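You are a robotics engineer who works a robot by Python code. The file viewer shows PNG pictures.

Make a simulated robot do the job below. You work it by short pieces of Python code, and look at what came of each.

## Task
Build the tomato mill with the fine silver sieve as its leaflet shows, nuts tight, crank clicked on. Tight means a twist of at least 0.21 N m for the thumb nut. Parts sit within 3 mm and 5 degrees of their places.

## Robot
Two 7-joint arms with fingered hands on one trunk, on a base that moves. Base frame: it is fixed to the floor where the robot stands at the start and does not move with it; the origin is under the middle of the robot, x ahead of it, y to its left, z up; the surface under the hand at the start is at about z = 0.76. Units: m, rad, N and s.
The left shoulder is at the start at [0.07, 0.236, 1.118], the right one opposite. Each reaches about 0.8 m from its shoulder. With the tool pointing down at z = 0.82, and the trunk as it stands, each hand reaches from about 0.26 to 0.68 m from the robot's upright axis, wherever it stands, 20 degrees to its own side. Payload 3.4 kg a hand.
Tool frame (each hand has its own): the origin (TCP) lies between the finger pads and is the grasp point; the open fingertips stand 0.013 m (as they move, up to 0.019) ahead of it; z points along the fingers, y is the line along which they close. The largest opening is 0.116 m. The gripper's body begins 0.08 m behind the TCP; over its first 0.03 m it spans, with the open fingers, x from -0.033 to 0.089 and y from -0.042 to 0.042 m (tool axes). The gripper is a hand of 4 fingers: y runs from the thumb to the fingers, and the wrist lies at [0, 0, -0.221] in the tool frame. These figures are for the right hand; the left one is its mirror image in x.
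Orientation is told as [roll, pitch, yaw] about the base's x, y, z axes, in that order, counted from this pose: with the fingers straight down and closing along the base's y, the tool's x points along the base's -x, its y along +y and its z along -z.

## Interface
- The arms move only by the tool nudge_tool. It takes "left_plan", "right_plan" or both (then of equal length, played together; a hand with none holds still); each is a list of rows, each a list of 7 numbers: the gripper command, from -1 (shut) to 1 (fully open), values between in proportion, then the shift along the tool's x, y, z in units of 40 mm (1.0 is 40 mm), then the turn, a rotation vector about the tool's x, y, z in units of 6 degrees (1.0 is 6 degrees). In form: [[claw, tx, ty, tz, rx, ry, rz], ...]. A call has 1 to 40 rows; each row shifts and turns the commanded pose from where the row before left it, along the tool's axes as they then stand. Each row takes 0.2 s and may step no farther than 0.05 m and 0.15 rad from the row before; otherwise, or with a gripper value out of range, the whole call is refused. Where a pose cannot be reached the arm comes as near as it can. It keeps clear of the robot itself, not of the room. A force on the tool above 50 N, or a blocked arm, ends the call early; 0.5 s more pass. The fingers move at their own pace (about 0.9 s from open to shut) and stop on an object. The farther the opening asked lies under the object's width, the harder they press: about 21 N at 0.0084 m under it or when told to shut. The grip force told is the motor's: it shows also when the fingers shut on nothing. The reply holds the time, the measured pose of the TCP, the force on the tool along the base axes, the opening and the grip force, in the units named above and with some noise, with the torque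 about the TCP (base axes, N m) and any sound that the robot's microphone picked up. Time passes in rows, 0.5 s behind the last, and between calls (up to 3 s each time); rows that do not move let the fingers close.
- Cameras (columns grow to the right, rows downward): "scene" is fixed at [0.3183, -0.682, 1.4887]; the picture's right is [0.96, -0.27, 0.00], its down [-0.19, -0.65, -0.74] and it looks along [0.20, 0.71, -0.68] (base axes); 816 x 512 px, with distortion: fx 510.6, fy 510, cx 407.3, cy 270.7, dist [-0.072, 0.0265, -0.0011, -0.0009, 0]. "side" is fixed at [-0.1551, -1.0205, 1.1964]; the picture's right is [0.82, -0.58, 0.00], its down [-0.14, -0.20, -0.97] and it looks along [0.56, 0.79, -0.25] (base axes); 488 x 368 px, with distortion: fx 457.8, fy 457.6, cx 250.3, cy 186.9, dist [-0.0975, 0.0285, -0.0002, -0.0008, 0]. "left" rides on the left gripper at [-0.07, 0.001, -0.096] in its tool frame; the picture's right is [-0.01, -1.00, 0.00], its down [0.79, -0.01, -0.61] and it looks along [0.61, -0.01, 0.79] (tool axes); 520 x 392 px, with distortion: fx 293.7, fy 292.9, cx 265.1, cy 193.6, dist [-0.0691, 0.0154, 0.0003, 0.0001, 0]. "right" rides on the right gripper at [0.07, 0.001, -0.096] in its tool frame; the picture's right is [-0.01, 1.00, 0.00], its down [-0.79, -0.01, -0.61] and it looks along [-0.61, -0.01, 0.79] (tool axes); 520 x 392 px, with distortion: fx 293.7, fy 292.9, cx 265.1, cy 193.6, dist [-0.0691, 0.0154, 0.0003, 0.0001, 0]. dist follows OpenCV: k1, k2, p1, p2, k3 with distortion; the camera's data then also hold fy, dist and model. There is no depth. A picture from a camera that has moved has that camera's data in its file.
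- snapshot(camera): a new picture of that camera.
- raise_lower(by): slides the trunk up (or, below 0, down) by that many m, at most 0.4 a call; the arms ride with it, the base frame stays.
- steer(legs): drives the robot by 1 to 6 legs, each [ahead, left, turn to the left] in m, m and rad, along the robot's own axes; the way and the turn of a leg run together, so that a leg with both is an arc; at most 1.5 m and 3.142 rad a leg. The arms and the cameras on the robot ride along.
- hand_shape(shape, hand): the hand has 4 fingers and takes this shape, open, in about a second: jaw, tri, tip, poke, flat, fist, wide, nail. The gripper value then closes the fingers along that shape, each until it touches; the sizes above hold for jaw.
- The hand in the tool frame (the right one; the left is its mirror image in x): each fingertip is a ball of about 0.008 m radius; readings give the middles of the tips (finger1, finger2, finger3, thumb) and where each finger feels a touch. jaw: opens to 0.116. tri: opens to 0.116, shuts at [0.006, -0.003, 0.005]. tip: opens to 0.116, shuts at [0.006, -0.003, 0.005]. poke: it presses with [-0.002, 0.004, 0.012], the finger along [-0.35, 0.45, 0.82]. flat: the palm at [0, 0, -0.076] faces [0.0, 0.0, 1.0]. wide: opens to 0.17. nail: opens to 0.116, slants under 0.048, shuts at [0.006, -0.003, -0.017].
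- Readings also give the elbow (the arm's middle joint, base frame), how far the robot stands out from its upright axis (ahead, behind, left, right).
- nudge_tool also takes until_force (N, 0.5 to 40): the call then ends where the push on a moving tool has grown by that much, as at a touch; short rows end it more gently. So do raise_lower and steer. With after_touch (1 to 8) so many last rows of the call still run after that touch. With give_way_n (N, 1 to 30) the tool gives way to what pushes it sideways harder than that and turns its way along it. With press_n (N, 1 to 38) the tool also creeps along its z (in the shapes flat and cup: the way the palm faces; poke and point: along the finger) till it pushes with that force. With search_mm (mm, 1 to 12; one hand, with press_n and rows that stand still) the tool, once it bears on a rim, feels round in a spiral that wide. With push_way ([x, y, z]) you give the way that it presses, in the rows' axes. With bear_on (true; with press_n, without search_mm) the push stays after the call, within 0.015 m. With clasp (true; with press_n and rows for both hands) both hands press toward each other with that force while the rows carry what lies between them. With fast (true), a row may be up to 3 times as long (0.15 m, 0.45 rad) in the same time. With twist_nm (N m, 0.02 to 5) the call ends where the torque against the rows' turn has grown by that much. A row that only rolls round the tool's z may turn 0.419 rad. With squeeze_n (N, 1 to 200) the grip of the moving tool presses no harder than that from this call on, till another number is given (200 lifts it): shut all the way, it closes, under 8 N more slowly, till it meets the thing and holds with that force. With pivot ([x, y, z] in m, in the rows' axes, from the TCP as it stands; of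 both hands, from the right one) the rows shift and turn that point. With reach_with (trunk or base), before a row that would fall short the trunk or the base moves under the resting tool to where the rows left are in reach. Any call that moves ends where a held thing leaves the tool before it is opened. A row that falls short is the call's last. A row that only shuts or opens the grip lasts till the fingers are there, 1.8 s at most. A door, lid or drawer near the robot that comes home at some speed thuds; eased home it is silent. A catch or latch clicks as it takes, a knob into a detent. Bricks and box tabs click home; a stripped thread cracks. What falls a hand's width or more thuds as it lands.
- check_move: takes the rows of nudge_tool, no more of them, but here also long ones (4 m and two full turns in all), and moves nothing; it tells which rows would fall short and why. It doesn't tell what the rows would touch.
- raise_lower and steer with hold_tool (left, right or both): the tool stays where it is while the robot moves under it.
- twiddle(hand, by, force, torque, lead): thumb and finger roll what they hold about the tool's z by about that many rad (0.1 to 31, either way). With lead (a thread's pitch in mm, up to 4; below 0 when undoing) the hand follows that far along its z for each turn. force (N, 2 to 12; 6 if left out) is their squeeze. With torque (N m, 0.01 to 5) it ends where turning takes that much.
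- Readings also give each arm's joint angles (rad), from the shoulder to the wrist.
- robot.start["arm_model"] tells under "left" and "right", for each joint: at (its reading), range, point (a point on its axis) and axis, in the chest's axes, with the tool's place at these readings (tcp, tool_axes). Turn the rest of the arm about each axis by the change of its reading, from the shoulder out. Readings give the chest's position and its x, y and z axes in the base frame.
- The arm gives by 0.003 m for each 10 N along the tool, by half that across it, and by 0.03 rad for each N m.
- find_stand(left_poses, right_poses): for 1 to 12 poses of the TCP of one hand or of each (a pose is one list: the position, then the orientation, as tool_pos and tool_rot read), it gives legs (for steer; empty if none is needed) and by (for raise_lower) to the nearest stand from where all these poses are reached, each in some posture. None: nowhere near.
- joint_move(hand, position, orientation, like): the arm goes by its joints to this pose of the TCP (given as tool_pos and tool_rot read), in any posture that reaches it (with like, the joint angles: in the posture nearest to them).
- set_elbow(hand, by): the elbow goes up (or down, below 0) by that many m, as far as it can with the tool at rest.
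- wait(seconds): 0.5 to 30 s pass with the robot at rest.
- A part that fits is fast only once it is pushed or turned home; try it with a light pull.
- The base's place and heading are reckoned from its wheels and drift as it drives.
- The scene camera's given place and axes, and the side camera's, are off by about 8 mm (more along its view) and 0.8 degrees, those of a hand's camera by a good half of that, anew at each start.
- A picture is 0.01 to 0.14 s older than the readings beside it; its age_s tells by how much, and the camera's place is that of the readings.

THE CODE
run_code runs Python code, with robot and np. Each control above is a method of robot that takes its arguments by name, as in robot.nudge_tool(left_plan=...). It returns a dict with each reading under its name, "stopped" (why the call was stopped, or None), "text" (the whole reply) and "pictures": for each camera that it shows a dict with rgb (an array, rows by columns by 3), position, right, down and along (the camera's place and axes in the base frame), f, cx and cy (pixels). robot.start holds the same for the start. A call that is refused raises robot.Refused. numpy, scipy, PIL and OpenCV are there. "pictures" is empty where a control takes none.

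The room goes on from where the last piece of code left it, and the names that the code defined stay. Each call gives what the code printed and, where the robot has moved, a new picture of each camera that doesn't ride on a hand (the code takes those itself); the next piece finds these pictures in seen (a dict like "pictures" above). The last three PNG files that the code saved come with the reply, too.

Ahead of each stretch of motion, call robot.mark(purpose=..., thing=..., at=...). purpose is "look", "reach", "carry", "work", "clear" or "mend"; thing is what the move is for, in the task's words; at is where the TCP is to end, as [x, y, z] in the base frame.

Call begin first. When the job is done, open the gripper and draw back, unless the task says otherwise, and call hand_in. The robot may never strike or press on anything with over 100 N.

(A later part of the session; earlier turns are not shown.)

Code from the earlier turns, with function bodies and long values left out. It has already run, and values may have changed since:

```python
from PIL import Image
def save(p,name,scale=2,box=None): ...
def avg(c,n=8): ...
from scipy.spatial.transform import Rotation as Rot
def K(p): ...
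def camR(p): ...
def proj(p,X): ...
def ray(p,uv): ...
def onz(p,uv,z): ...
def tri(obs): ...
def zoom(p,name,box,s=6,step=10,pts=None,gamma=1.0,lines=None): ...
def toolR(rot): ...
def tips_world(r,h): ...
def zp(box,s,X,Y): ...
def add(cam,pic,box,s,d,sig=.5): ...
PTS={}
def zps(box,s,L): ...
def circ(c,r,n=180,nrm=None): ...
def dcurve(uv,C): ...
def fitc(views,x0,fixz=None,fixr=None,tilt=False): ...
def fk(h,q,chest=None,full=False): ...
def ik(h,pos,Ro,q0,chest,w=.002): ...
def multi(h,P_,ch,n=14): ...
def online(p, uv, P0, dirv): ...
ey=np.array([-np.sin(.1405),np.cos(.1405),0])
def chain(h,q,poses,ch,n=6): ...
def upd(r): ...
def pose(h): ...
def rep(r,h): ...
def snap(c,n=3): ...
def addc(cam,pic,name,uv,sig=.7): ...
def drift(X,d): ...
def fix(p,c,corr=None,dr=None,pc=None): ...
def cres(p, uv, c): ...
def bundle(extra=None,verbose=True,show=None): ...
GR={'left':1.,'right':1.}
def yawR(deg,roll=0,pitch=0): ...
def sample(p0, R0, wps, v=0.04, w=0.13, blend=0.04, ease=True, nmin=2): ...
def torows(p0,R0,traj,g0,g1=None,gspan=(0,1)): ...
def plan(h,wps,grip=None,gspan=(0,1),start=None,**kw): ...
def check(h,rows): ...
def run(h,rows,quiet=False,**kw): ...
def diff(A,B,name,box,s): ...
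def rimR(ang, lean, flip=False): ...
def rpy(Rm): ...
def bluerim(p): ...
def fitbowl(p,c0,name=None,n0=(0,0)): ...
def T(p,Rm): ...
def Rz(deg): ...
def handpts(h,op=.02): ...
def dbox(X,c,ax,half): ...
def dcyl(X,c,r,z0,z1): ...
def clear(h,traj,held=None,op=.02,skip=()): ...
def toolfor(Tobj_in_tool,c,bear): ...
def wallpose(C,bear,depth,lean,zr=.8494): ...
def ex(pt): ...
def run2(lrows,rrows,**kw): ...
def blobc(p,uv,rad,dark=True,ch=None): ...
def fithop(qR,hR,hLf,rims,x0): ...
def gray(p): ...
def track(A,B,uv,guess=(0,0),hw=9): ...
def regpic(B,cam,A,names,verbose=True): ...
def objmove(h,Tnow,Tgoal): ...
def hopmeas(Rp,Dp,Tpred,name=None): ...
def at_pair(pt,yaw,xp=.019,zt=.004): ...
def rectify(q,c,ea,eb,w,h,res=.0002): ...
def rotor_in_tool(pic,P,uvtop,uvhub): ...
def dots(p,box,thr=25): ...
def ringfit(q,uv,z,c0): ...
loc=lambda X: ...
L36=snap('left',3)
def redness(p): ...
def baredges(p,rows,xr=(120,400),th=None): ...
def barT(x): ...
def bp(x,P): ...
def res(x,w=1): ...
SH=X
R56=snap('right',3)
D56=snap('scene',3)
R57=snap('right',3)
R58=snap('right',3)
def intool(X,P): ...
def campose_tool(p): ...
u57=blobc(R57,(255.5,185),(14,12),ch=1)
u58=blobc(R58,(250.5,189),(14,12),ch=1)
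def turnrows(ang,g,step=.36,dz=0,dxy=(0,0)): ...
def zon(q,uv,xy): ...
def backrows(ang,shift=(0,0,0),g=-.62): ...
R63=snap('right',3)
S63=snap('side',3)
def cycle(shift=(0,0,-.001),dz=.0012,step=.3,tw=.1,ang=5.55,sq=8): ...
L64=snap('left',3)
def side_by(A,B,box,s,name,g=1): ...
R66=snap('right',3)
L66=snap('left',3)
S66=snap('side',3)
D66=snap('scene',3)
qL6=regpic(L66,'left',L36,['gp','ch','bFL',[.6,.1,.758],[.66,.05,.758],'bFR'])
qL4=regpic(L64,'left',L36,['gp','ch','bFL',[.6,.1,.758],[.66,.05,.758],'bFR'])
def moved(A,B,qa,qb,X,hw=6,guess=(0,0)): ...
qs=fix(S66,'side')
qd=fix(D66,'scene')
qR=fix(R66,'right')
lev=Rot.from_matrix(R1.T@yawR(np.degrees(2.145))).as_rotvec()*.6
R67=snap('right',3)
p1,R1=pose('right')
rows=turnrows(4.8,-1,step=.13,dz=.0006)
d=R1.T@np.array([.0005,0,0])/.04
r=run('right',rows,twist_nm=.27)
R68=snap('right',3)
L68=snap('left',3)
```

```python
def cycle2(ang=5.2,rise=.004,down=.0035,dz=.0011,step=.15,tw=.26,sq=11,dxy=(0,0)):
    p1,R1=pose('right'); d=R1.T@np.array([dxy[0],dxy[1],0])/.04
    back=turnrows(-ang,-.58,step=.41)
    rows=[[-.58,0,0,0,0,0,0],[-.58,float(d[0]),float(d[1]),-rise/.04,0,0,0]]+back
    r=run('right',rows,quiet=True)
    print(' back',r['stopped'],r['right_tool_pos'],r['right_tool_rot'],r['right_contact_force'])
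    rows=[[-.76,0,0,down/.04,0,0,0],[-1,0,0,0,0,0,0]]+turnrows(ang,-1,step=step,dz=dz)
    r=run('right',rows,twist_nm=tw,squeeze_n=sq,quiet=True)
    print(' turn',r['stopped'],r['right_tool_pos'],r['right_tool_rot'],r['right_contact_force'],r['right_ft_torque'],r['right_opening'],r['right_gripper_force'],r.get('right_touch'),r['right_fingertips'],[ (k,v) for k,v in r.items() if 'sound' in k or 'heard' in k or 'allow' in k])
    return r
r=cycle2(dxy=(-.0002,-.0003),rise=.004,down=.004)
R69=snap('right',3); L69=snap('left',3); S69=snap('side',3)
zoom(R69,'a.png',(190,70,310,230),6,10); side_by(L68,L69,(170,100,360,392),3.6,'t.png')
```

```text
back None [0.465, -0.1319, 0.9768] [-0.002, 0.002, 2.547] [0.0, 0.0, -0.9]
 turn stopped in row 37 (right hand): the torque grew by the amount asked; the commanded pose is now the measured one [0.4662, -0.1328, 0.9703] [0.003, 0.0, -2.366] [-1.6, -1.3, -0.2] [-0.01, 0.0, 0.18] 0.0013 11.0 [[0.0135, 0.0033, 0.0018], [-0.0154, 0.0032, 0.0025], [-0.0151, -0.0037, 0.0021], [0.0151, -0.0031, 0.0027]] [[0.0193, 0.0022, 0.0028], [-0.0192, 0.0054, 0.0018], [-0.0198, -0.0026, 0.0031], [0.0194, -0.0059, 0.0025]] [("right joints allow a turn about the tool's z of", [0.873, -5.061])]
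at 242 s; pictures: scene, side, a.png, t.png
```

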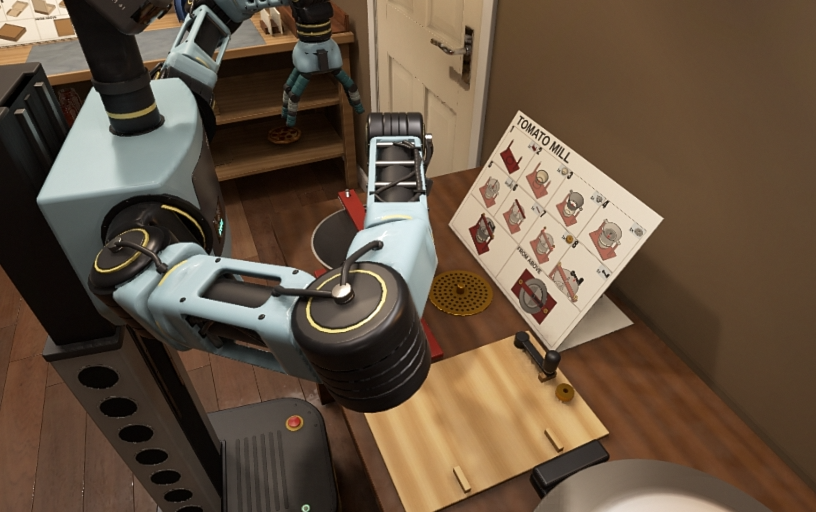

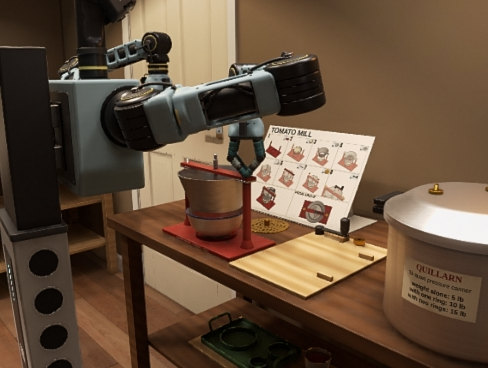

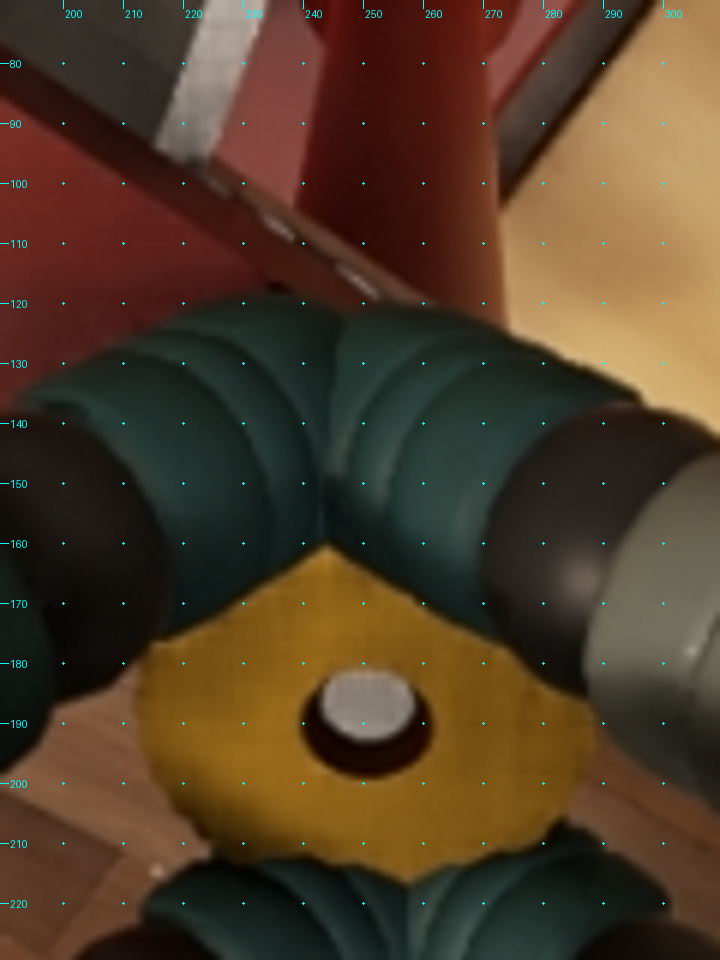

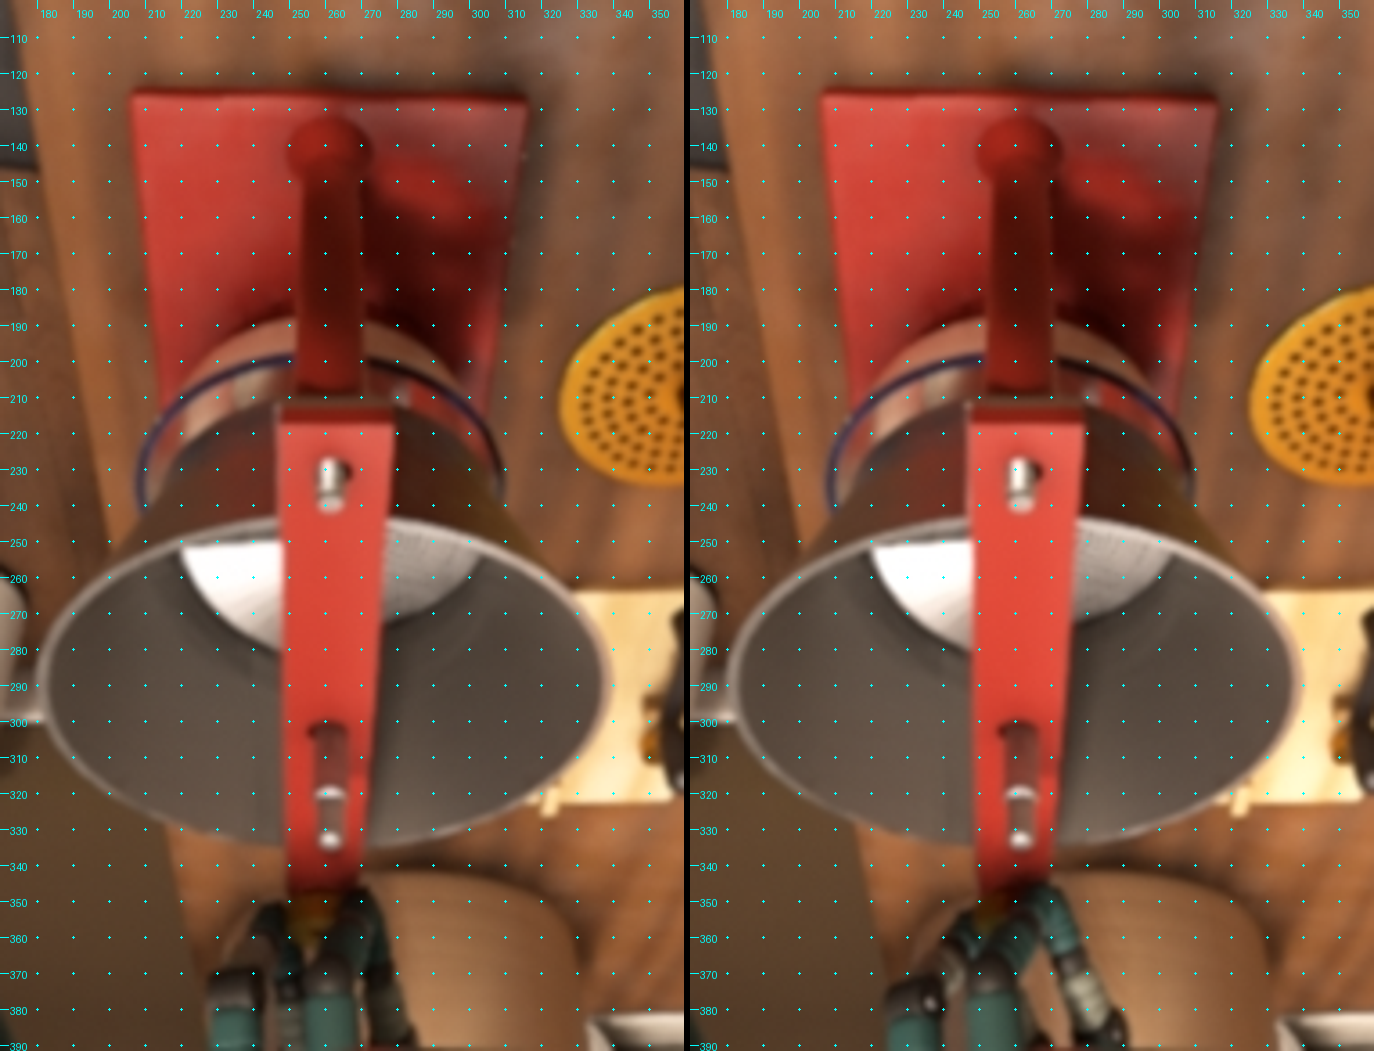

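```python
rows=turnrows(.13,-1,step=.04)+[[-1,0,0,0,0,0,0]]*2
r=run('right',rows,twist_nm=.17); print(r['right_fingertips'])
print([l for l in r['text'].split('\n') if 'mean' in l or 'sound' in l or 'hear' in l])
```

```text
t 244.0 stopped: None
   tool_pos [0.4657, -0.1325, 0.9699]
   tool_rot [0.002, -0.005, -2.488]
   contact_force [-0.8, -2.1, -0.1]
   ft_torque [-0.01, 0.0, 0.23]
   opening 0.0015
   gripper_force 10.7
   joint angles [1.89, 0.836, -1.649, 2.176, 1.834, -1.583, 2.246]
  + left_mean force [-0.02, -0.16, -0.35]
  + right_mean force [-0.79, -1.36, -0.02]
  + right_touch [[0.0148, 0.0029, 0.001], [-0.0164, 0.0033, 0.0027], [-0.015, -0.0019, 0.0011], None]
  + right joints allow a turn about the tool's z of [0.698, -5.236]
[[0.0193, 0.0022, 0.0028], [-0.0192, 0.0054, 0.0018], [-0.0189, -0.0013, 0.0024], [0.0198, -0.0059, 0.0029]]
['left_mean force: [-0.02, -0.16, -0.35]', 'right_mean force: [-0.79, -1.36, -0.02]']
at 244 s; pictures: scene, side
```

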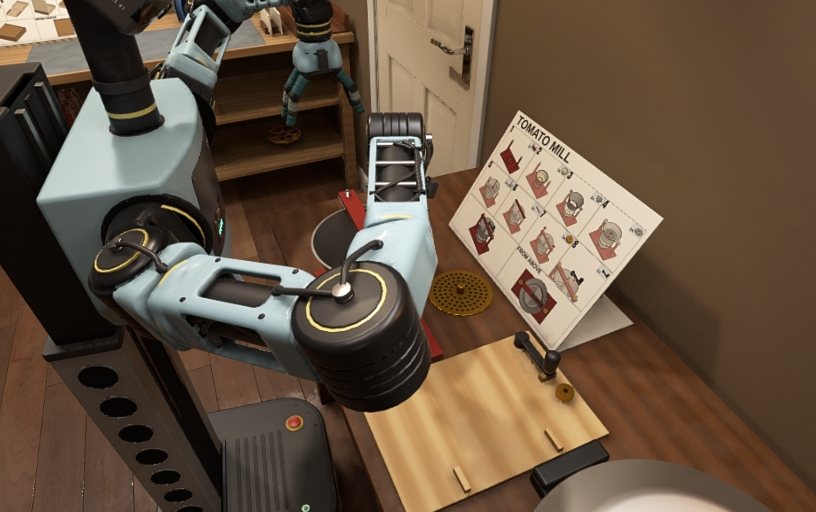

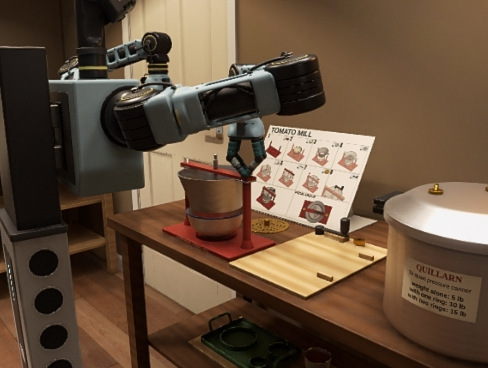

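```python
R70=snap('right',4)
rows=turnrows(.18,-1,step=.05)+[[-1,0,0,0,0,0,0]]*2
r=run('right',rows,twist_nm=.15,squeeze_n=14); print(r['right_fingertips'])
R71=snap('right',4)
ims=[]
for P_ in (R69,R70,R71):
    zoom(P_,'t.png',(205,150,300,225),6,0,gamma=.6); ims.append(Image.open('t.png').copy())
W=Image.new('RGB',(ims[0].width*3,ims[0].height)); [W.paste(im,(i*ims[0].width,0)) for i,im in enumerate(ims)]; W.save('t.png')
```

```text
t 245.3 stopped: stopped in row 5 (right hand): the torque grew by the amount asked; the commanded pose is now the measured one
   tool_pos [0.4659, -0.133, 0.97]
   tool_rot [0.006, -0.003, -2.574]
   contact_force [-1.0, -3.5, 0.6]
   ft_torque [0.03, -0.05, 0.12]
   opening 0.0007
   gripper_force 14.1
   joint angles [1.89, 0.834, -1.649, 2.176, 1.831, -1.587, 2.335]
  + right_touch [[0.0164, 0.0008, 0.0028], None, [-0.0159, -0.0022, 0.0005], None]
  + right joints allow a turn about the tool's z of [0.698, -5.411]
  + stopped in row 5 (right hand) the torque grew by the amount asked; the commanded pose is now the measured one
[[0.0188, 0.0011, 0.0019], [-0.0186, 0.0065, 0.0037], [-0.0189, -0.0013, 0.0024], [0.0204, -0.0061, 0.0034]]
at 245 s; pictures: scene, side, t.png
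```

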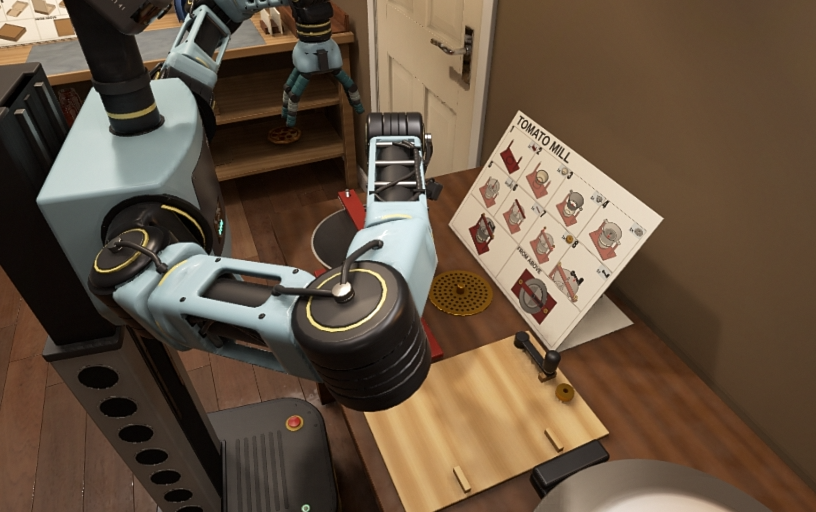

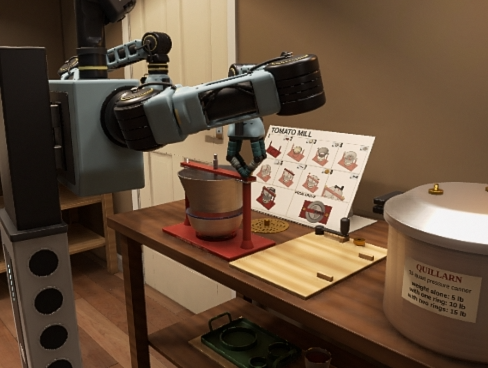

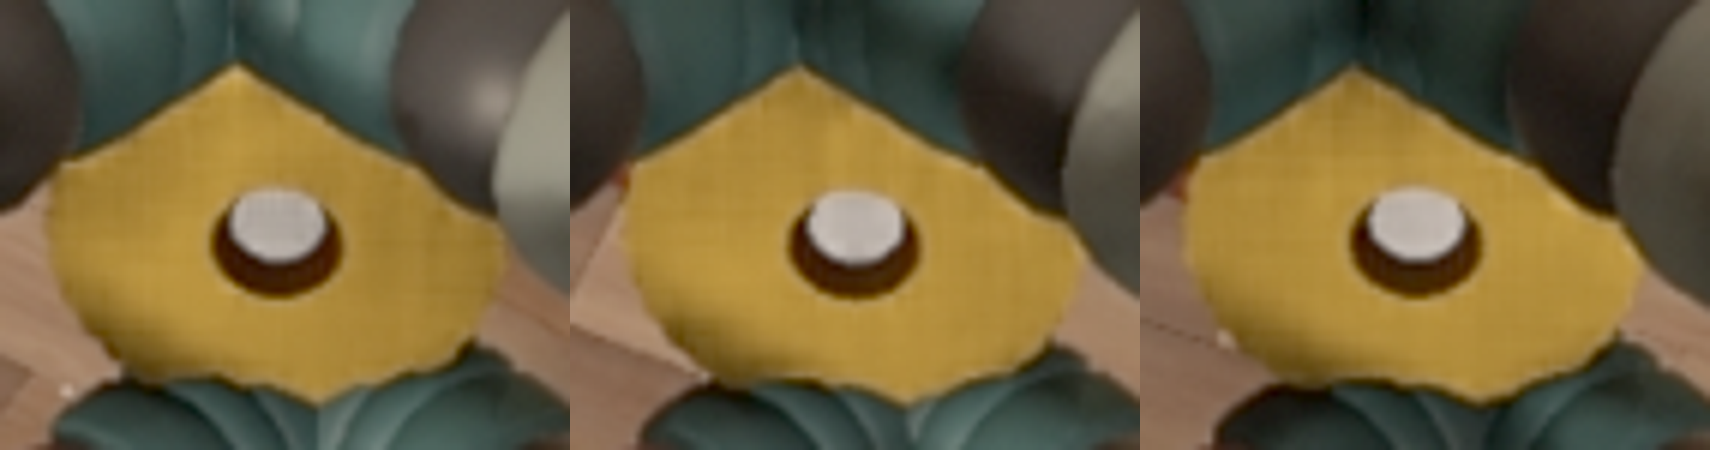

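```python
print([l for l in r['text'].split('\n') if not l.startswith(('left_','right_','chest'))])
rows=turnrows(.17,-1,step=.05)+[[-1,0,0,0,0,0,0]]*1
r=run('right',rows,twist_nm=.32); print(r['right_fingertips'])
R72=snap('right',4); zoom(R72,'t.png',(205,150,300,225),6,0,gamma=.6)
```

```text
['clock: 245.3', "right joints allow a turn about the tool's z of: [0.698, -5.411]", 'trunk travel left (down, up): [-0.626, 0.314]', 'robot x, y, heading: [0.1011, 0.0007, -0.001]', 'stands out: [0.452, 0.263, 0.555, 0.482]', 'stopped in row 5 (right hand): the torque grew by the amount asked; the commanded pose is now the measured one']
t 247.4 stopped: None
   tool_pos [0.4661, -0.1332, 0.97]
   tool_rot [0.009, -0.006, -2.735]
   contact_force [-0.2, -1.9, 1.5]
   ft_torque [-0.04, 0.0, 0.29]
   opening 0.0007
   gripper_force 13.9
   joint angles [1.894, 0.833, -1.655, 2.173, 1.834, -1.588, 2.496]
  + right_touch [None, None, [-0.0163, -0.0004, 0.0031], None]
  + right joints allow a turn about the tool's z of [0.524, -5.411]
[[0.0188, 0.0, 0.0025], [-0.0189, 0.007, 0.0037], [-0.0189, 0.0007, 0.0022], [0.0196, -0.0076, 0.0029]]
at 247 s; pictures: scene, side, t.png
```

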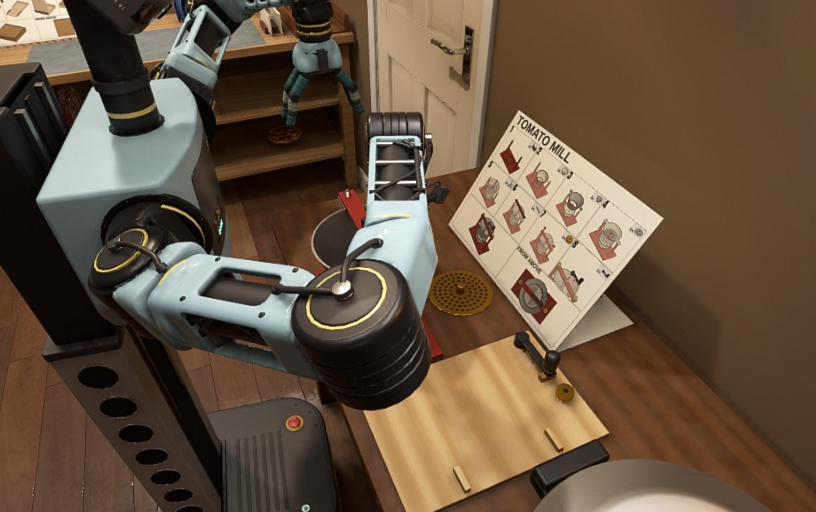

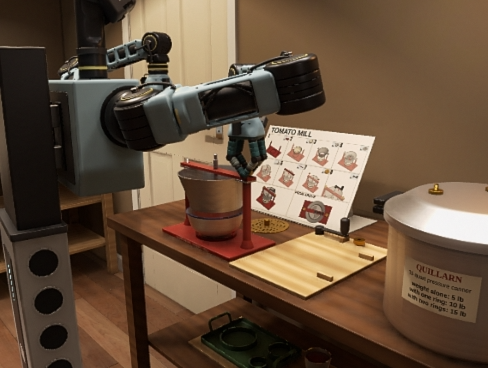

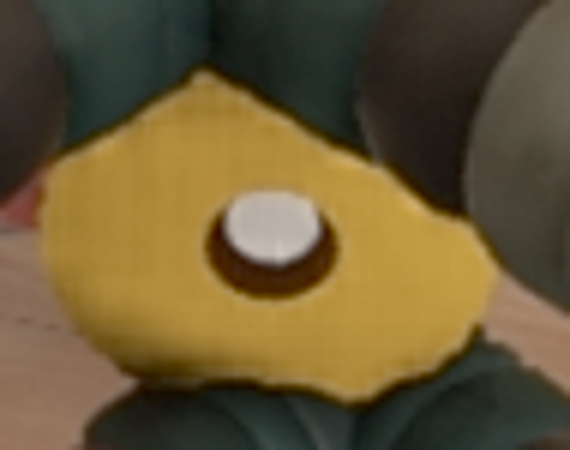

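```python
zoom(D66,'a.png',(500,320,590,410),11,10,gamma=.6)
zoom(S66,'b.png',(305,205,375,255),14,10,gamma=.6)
side_by(R56,R57,(290,280,400,392),6,'t.png',.6)
```

```text
at 247 s; pictures: a.png, b.png, t.png
```

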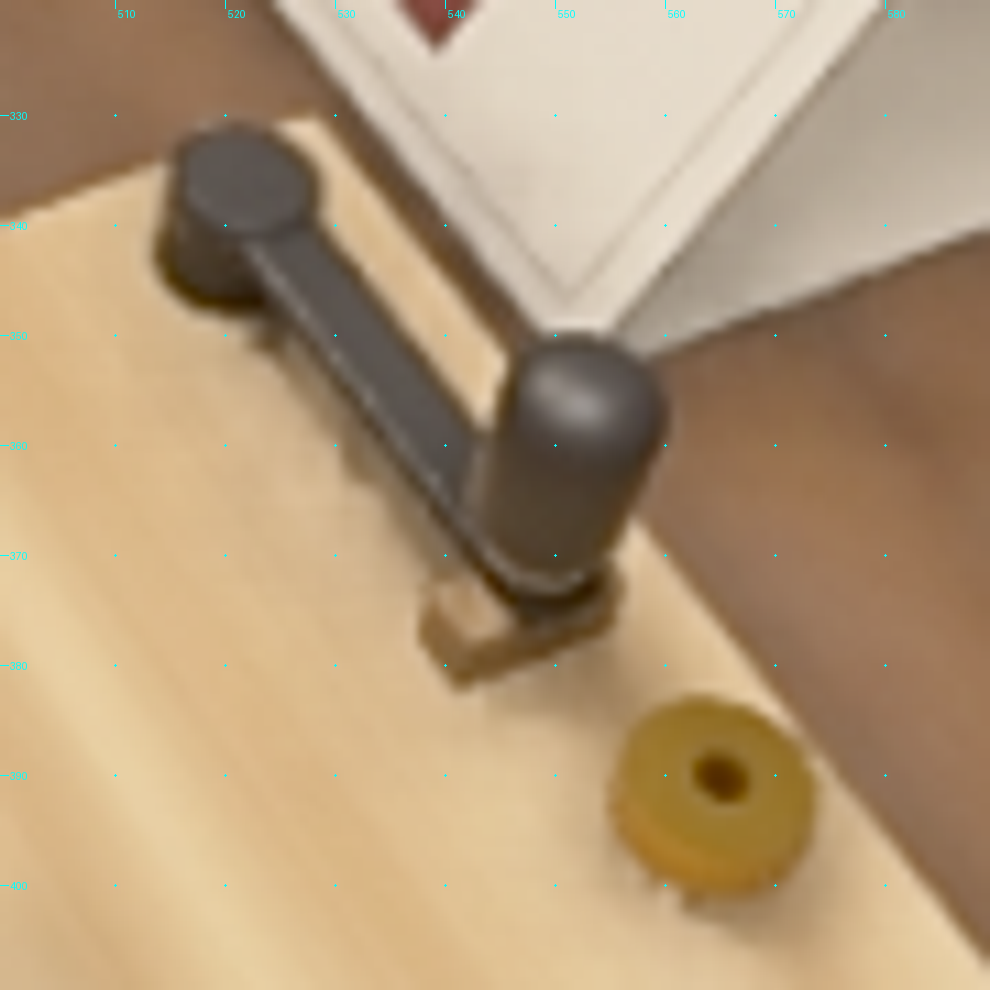

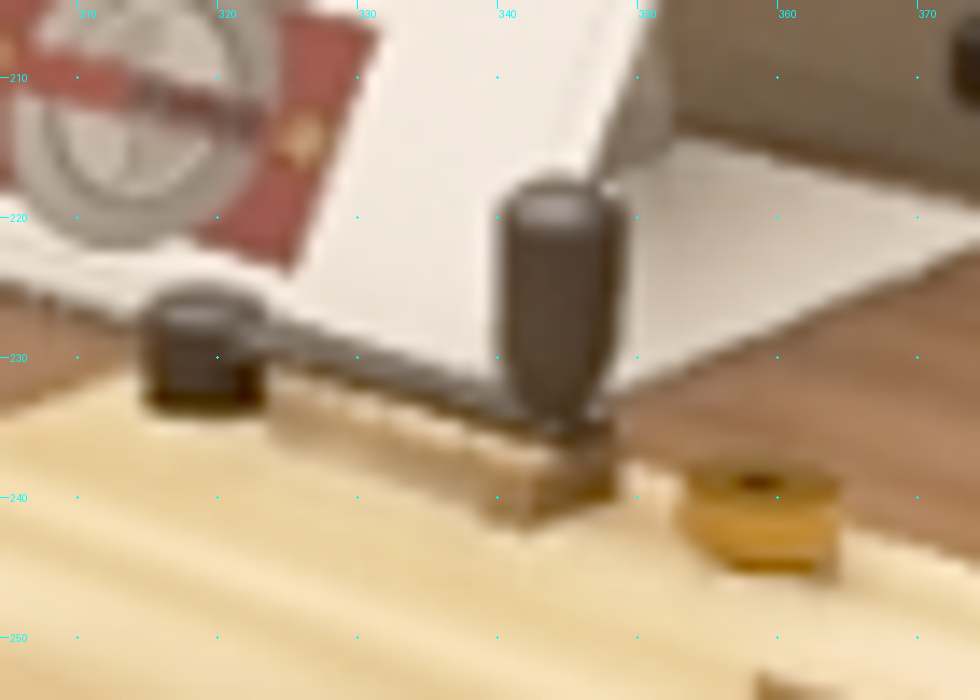

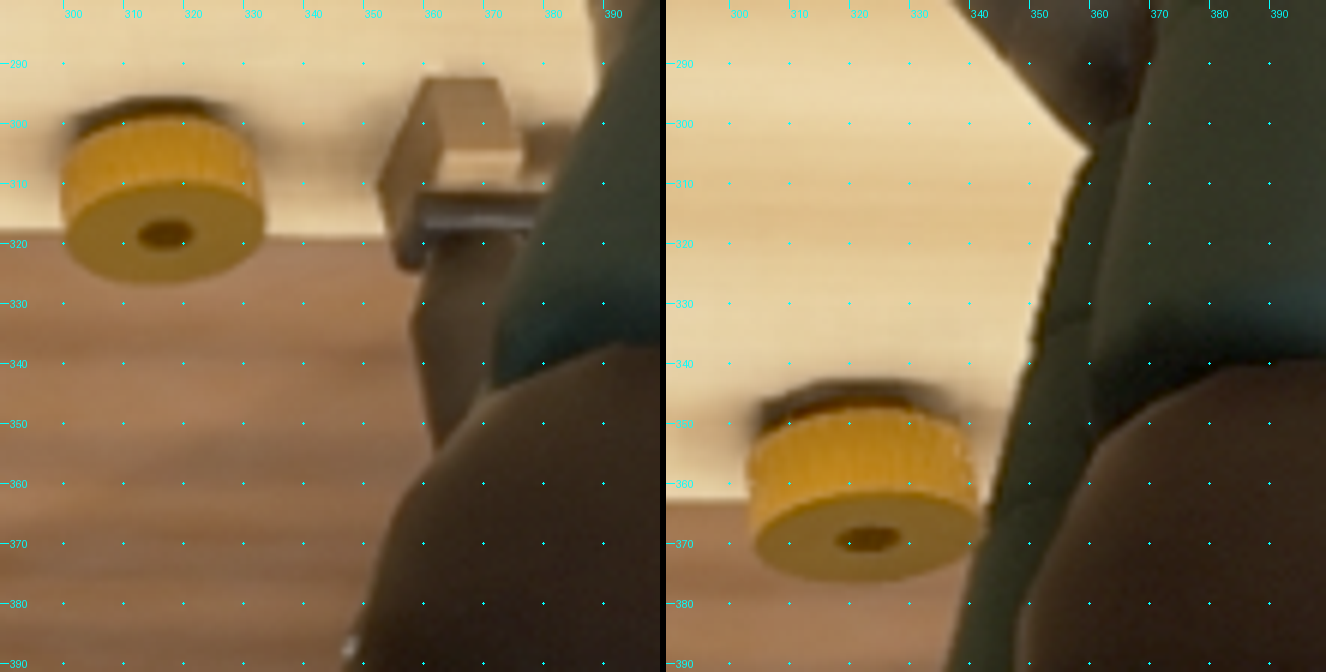

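```python
qd=fix(D66,'scene'); qs=fix(S66,'side'); qr=fix(R56,'right')
dz_=lambda X,Y:zp((500,320),11,X,Y); sz_=lambda X,Y:zp((305,205),14,X,Y); rz_=lambda X,Y:zp((290,280),6,X,Y)
print('hub top',tri([(qd,dz_(247,181)),(qs,sz_(205,308))]))
print('knob top',tri([(qd,dz_(588,392)),(qs,sz_(560,190))]))
print('block near-right top',tri([(qd,dz_(474,644)),(qr,rz_(443,151))]),'bottom',tri([(qd,dz_(458,690)),(qr,rz_(425,77))]))
print('block near-left top',onz(qr,rz_(522,150),.781),'far right bottom',onz(qr,rz_(376,188),.768),onz(qd,dz_(610,634),.768))
print('nut2',tri([(qd,dz_(721,779)),(qr,rz_(165,235)),(qs,sz_(759,482))]))
print('arm top edges',[onz(qd,dz_(*u),.786).ravel() for u in [(255,255),(490,560),(322,232),(480,425)]])
```

```text
hub top (array([ 0.6924, -0.1598,  0.7876]), [array([-0.1, -0.1]), array([0.1, 0. ])])
knob top (array([ 0.701 , -0.2441,  0.832 ]), [array([-0.3, -0.2]), array([0.2, 0. ])])
block near-right top (array([ 0.6892, -0.2513,  0.7832]), [array([-0.2, -0.3]), array([-0.6, -0.2])]) bottom (array([ 0.6892, -0.2509,  0.7708]), [array([-0.2, -0.3]), array([-0.7, -0.2])])
block near-left top [ 0.6904 -0.2373  0.781 ] far right bottom [ 0.7235 -0.2436  0.768 ] [ 0.7187 -0.2467  0.768 ]
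nut2 (array([ 0.7139, -0.2847,  0.7842]), [array([-0. , -0.3]), array([-0.4, -1.3]), array([ 0.1, -0.3])])
arm top edges [array([ 0.6879, -0.1737,  0.786 ]), array([ 0.6973, -0.2398,  0.786 ]), array([ 0.7006, -0.1722,  0.786 ]), array([ 0.7078, -0.2153,  0.786 ])]
at 247 s; pictures: none, as the robot has not moved
```

```python
p1,R1=pose('right')
up=p1+[0,0,.032]
robot.mark(purpose='clear',thing='thumb nut',at=[float(x) for x in up])
rows=[[-.48,0,0,-.001/.04,0,0,0]]+plan('right',[(up,R1)],v=.016,ease=False)
for x in rows: x[0]=-.48
r=run('right',rows,quiet=True); print(r['stopped'],r['right_contact_force'],r['right_opening'],r['right_tool_pos'])
n2=np.array([.7139,-.2847,.7853]); hov=np.array([n2[0]+.0005,n2[1]-.002,.862])
wps=[([.56,-.185,1.0],yawR(-128)),([.685,-.265,.93],yawR(-88)),(hov,yawR(-78))]
p1,R1=pose('right'); tr=sample(p1,R1,wps,v=.035,w=.13,blend=.035); clear('right',tr,None,.03)
rr=torows(p1,R1,tr,-.48)
pl,Rl=pose('left'); pl2=pl+ey*.05
lr=plan('left',[(pl2,Rl)],v=.008); lr=lr+[[GR['left'],0,0,0,0,0,0]]*(len(rr)-len(lr)); print(len(rr),len(lr))
c=robot.check_move(left_plan=lr,right_plan=rr); print(c['text'][:200])
if 'every row' in c['text']:
    robot.mark(purpose='reach',thing='thumb nut',at=[float(x) for x in hov])
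    r=run2(lr,rr)
    R73=snap('right',3); L73=snap('left',3); D73=snap('scene',3); S73=snap('side',3)
    save(R73,'a.png',2); save(L73,'b.png',2); zoom(D73,'c.png',(300,170,460,390),5,10)
```

```text
None [-0.4, -0.1, -0.8] 0.0309 [0.4642, -0.1335, 1.0031]
clear {'postL': (0.207, 0), 'postR': (0.02, 1), 'leaflet': (0.081, 13), 'hopper': (0.04, 2), 'cooker': (0.116, 13), 'rotor': (0.084, 0)}
14 14
every row is in reach
left fingertips at the last pose, as now bent (base frame): [[0.343, 0.308, 1.063], [0.349, 0.271, 1.063], [0.483, 0.289, 1.064], [0.477, 0.327, 1.064]]
right fingertips at the l
t 253.5 stopped: None
   tool_pos [0.4128, 0.2991, 1.0672]
   tool_rot [-0.006, 0.002, 1.709]
   contact_force [-1.1, -1.0, 0.4]
   ft_torque [0.04, 0.01, -0.01]
   opening 0.1198
   gripper_force 0.0
   joint angles [2.492, 1.428, -1.888, 2.264, -1.08, 1.932, 1.047]
  + left joints allow a turn about the tool's z of [4.014, -1.92]
  + right joints allow a turn about the tool's z of [2.793, -2.967]
t 253.5 stopped: None
   tool_pos [0.7164, -0.2839, 0.8616]
   tool_rot [0.002, 0.005, -1.357]
   contact_force [0.1, 0.0, 0.5]
   ft_torque [-0.03, -0.02, -0.02]
   opening 0.0306
   gripper_force 0.0
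   joint angles [1.538, 0.557, -1.644, 0.885, 1.609, -1.475, 0.115]
  + left joints allow a turn about the tool's z of [4.014, -1.92]
  + right joints allow a turn about the tool's z of [2.793, -2.967]
at 253 s; pictures: scene, side, a.png, b.png, c.png
```

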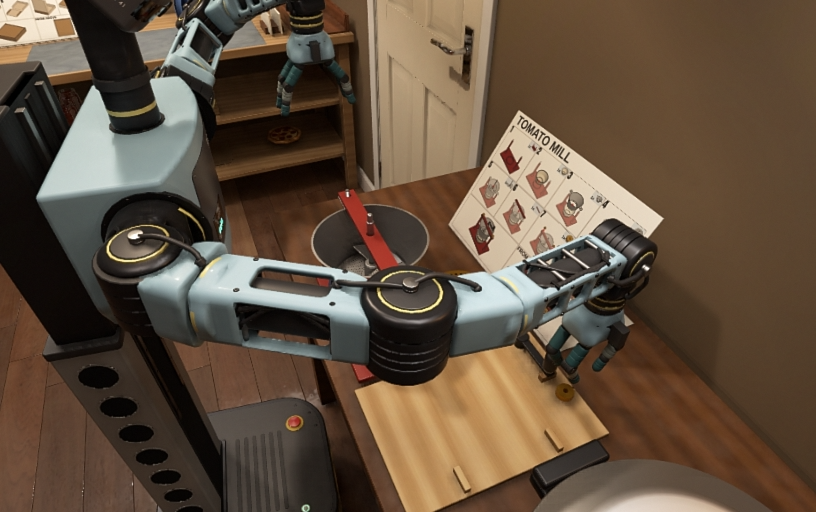

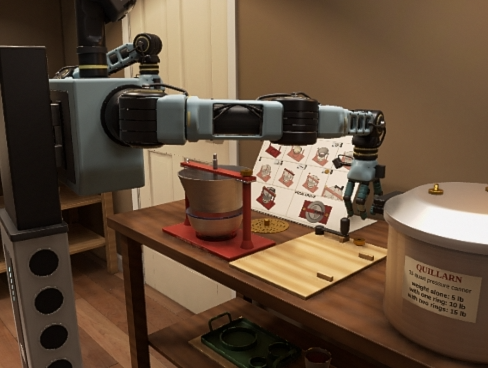

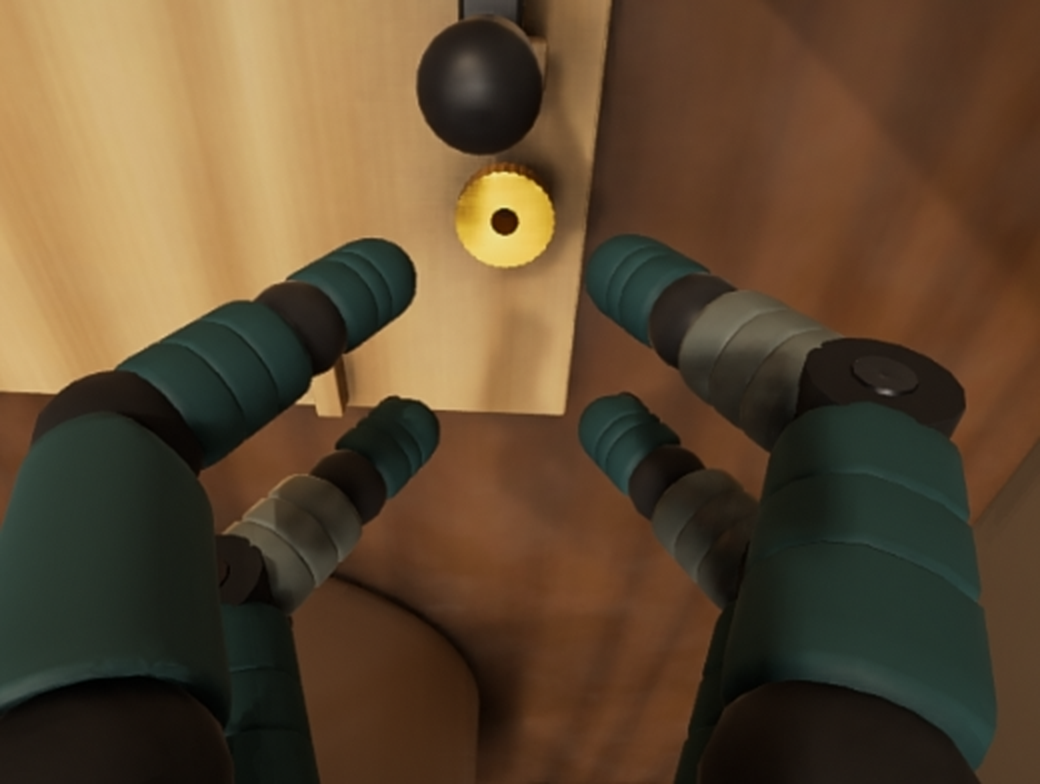

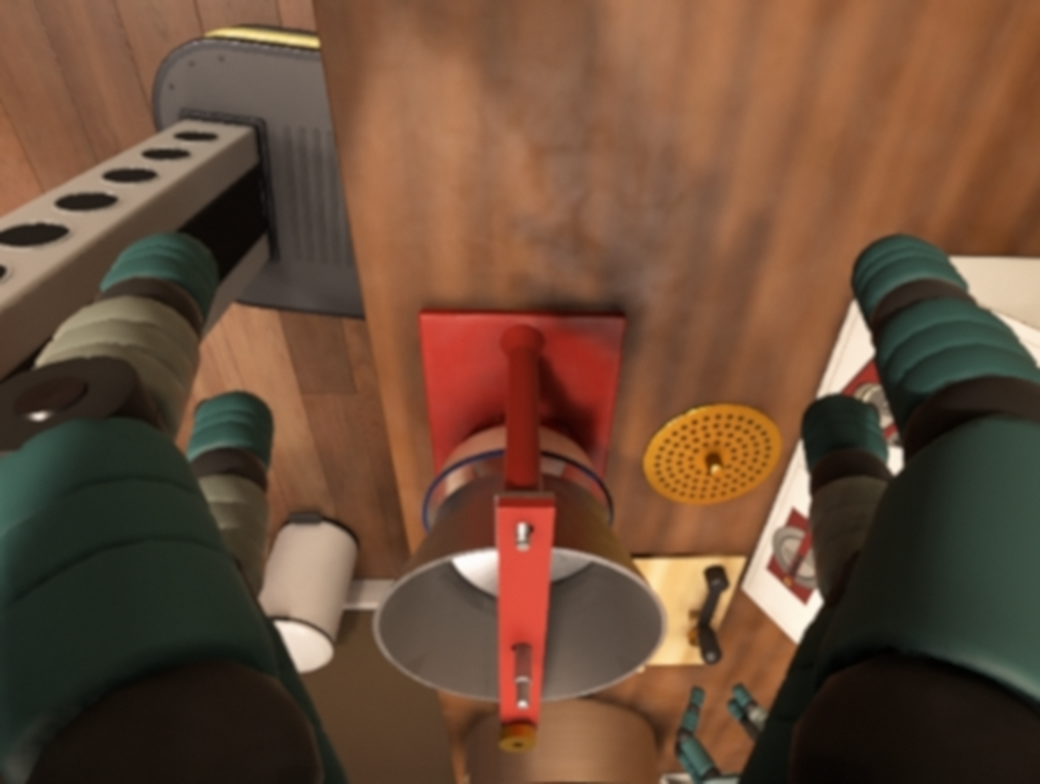

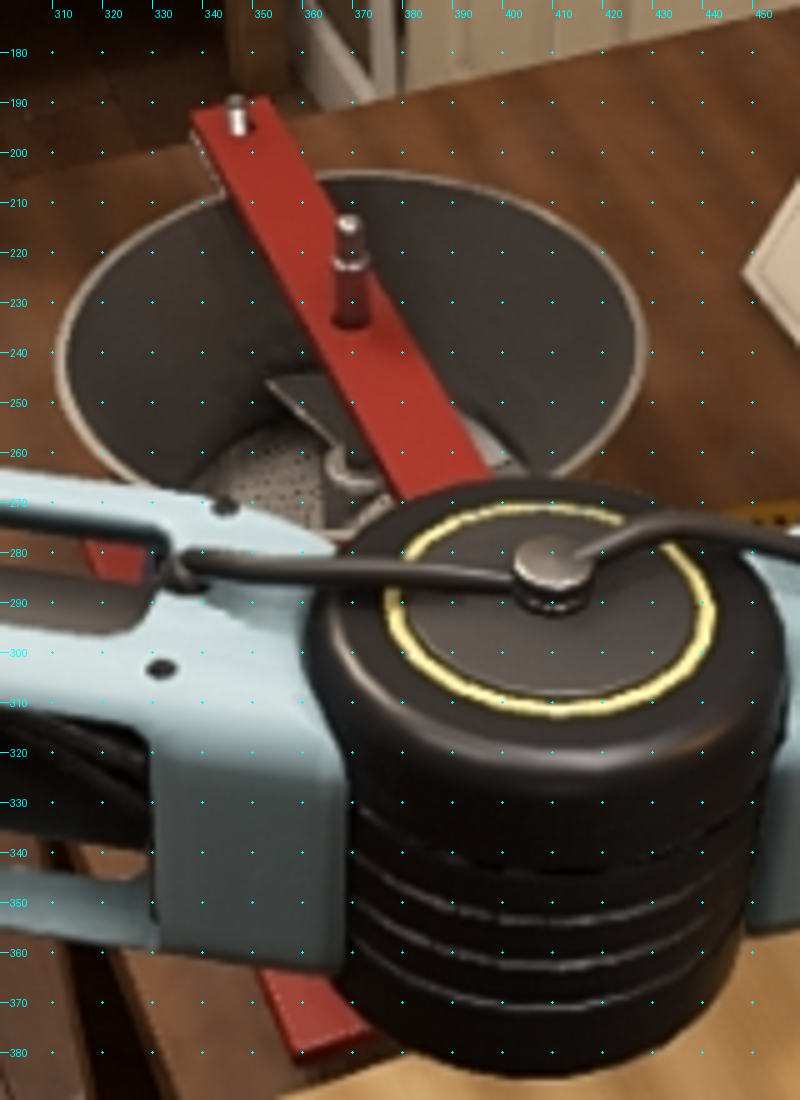

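```python
def tcam(p,cam='right'):
    q=dict(p); s=1 if cam=='right' else -1
    al=np.array([-.6078*s,-.0063,.7941]); ri=np.array([-.009,s*1.,.001]); al/=np.linalg.norm(al); ri-=al*(ri@al); ri/=np.linalg.norm(ri)
    q['position']=np.array([.07*s,.001,-.096]); q['along']=al; q['right']=ri; q['down']=np.cross(al,ri)
    return fix(q,cam,pc=np.zeros(6))
qt=tcam(R73); qR=fix(R73,'right')
u=blobc(R73,(252.3,110.7),(10,10),ch=0); print(u)
print('tool',onz(qt,u,.8616-.7845),'world',onz(qR,u,.7845))
for nm,p_,uv,z in (('57',R57,u57,.0015),('58',R58,u58,.001),('67',R67,(253.7,188),.001),('68',R68,(251.4,190),.0005),('63',R63,(250.7,192.5),-.0015)): print(nm,onz(tcam(p_),uv,z))
kn=onz(qt,(240,43.5),.8616-.822); print('knob',kn, onz(qR,(240,43.5),.822))
```

```text
[251.9105 110.3279]
tool [ 0.0023 -0.0029  0.0771] world [ 0.7124 -0.2839  0.7845]
57 [0.0015 0.0014 0.0015]
58 [ 0.0003 -0.0009  0.001 ]
67 [0.0003 0.0004 0.001 ]
68 [-0.0003 -0.0005  0.0005]
63 [-0.     -0.0007 -0.0015]
knob [ 0.0456 -0.0045  0.0396] [ 0.7015 -0.2422  0.822 ]
at 253 s; pictures: none, as the robot has not moved
```

```python
p1,R1=pose('right')
pa=p1+R1@[.0018,-.0027,.015]; pb=p1+R1@[.0018,-.0027,.058]; pc_=p1+R1@[.002,-.0027,.0760]
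robot.mark(purpose='reach',thing='thumb nut',at=[.7139,-.2847,.7853])
r=run('right',plan('right',[(pa,R1),(pb,R1)],v=.014,blend=.004),quiet=True); print(r['stopped'],r['right_tool_pos'],r['right_contact_force'])
r=run('right',torows(pb,R1,sample(pb,R1,[(pc_,R1)],v=.004,ease=False),GR['right']),until_force=3)
R74=snap('right',3); save(R74,'a.png',2)
```

```text
None [0.7128, -0.2843, 0.8056] [0.0, 0.2, -0.6]
t 256.8 stopped: None
   tool_pos [0.7144, -0.2841, 0.7865]
   tool_rot [0.005, 0.001, -1.357]
   contact_force [-0.1, 0.1, -0.4]
   ft_torque [-0.01, 0.0, -0.02]
   opening 0.0306
   gripper_force 0.0
   joint angles [1.428, 0.51, -1.703, 0.81, 1.621, -1.33, 0.089]
  + right joints allow a turn about the tool's z of [2.793, -2.967]
at 257 s; pictures: scene, side, a.png
```

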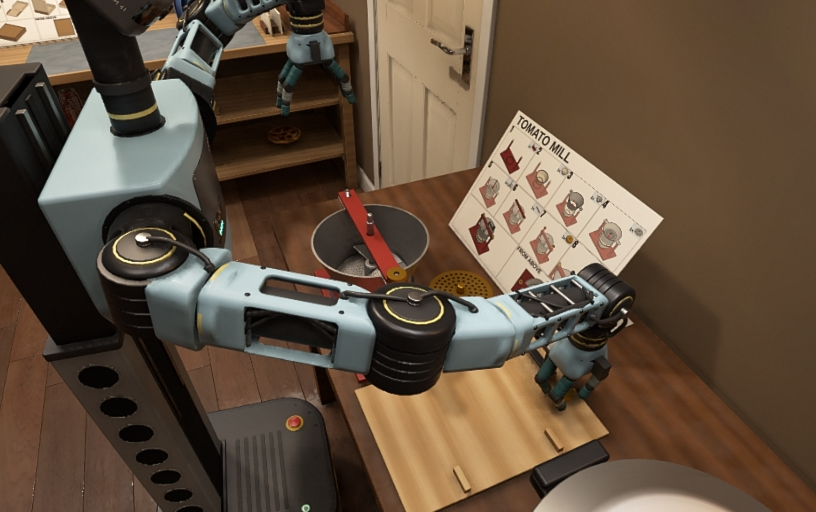

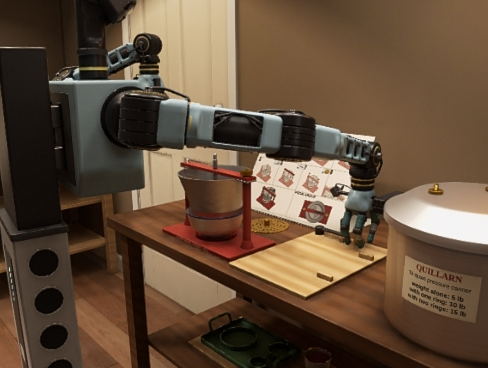

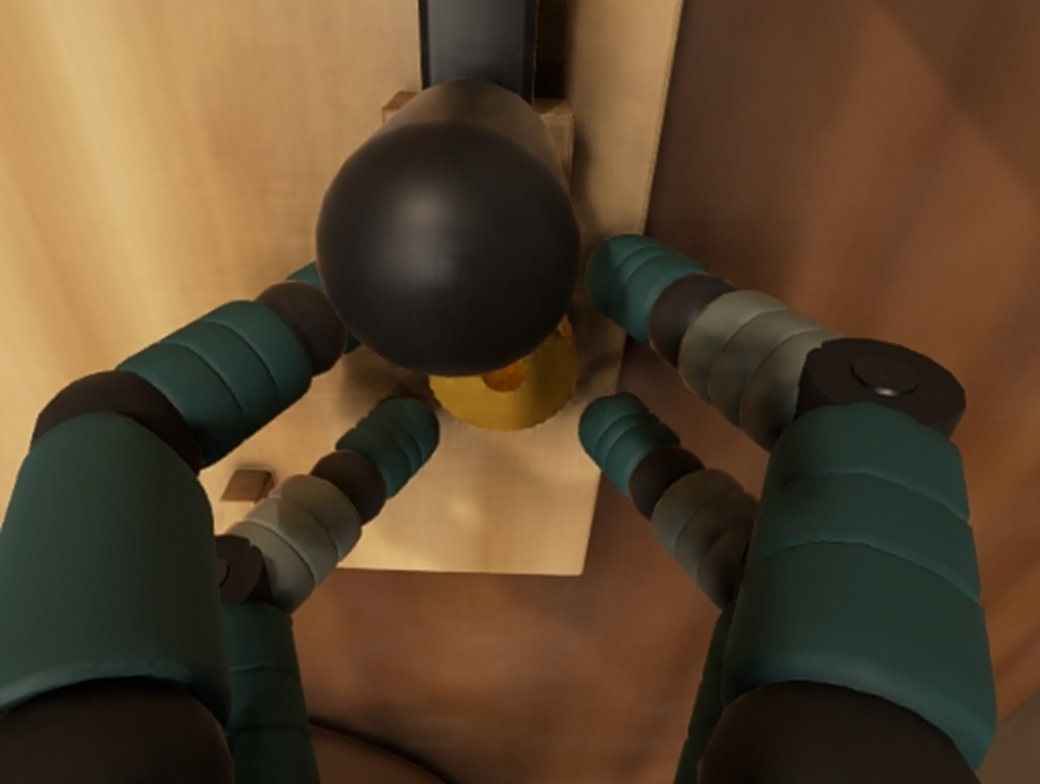

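```python
rows=[[-.6,0,0,.0008/.04,0,0,0],[-1,0,0,0,0,0,0]]
r=run('right',rows,squeeze_n=8); print(r['right_fingertips'])
tch=r.get('right_touch')
if tch and sum(t is not None for t in tch)>=3:
    p1,R1=pose('right')
    sL=np.array([.4354,.1155,.9675]); sR2=np.array([.4657,-.1326,.9676]); pg=np.array([sL[0],sL[1],.989])
    wps=[(p1+R1@[-.001,0,-.004],R1),(p1+R1@[-.008,0,-.02],R1),(p1+R1@[-.01,0,-.075],R1)]
    robot.mark(purpose='carry',thing='thumb nut',at=[float(x) for x in pg])
    r=run('right',plan('right',wps,v=.016,blend=.004))
    R75=snap('right',3); save(R75,'a.png',2)
```

```text
t 258.6 stopped: None
   tool_pos [0.7147, -0.2836, 0.7855]
   tool_rot [0.005, 0.001, -1.357]
   contact_force [0.0, 0.1, -0.4]
   ft_torque [-0.01, 0.01, -0.01]
   opening 0.0025
   gripper_force 7.5
   joint angles [1.426, 0.508, -1.703, 0.806, 1.621, -1.326, 0.087]
  + right_touch [[0.0127, 0.0056, 0.0042], [-0.0136, 0.0051, 0.0021], [-0.0145, -0.0046, 0.0036], [0.0124, -0.0048, 0.0032]]
  + right joints allow a turn about the tool's z of [2.793, -2.967]
[[0.0196, 0.0077, 0.0045], [-0.0195, 0.0079, 0.0034], [-0.0194, -0.0068, 0.005], [0.0192, -0.0069, 0.0026]]
t 260.7 stopped: None
   tool_pos [0.7152, -0.2928, 0.8596]
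   tool_rot [0.007, 0.002, -1.359]
   contact_force [0.3, 0.7, -0.4]
   ft_torque [0.04, 0.01, -0.03]
   opening 0.0017
   gripper_force 8.2
   joint angles [1.573, 0.572, -1.707, 0.892, 1.658, -1.457, 0.101]
  + right_touch [[0.0136, 0.0059, 0.0044], [-0.0138, 0.003, 0.0021], [-0.0139, -0.0042, 0.0035], [0.0141, -0.0021, 0.0033]]
  + right joints allow a turn about the tool's z of [2.793, -2.967]
at 261 s; pictures: scene, side, a.png
```

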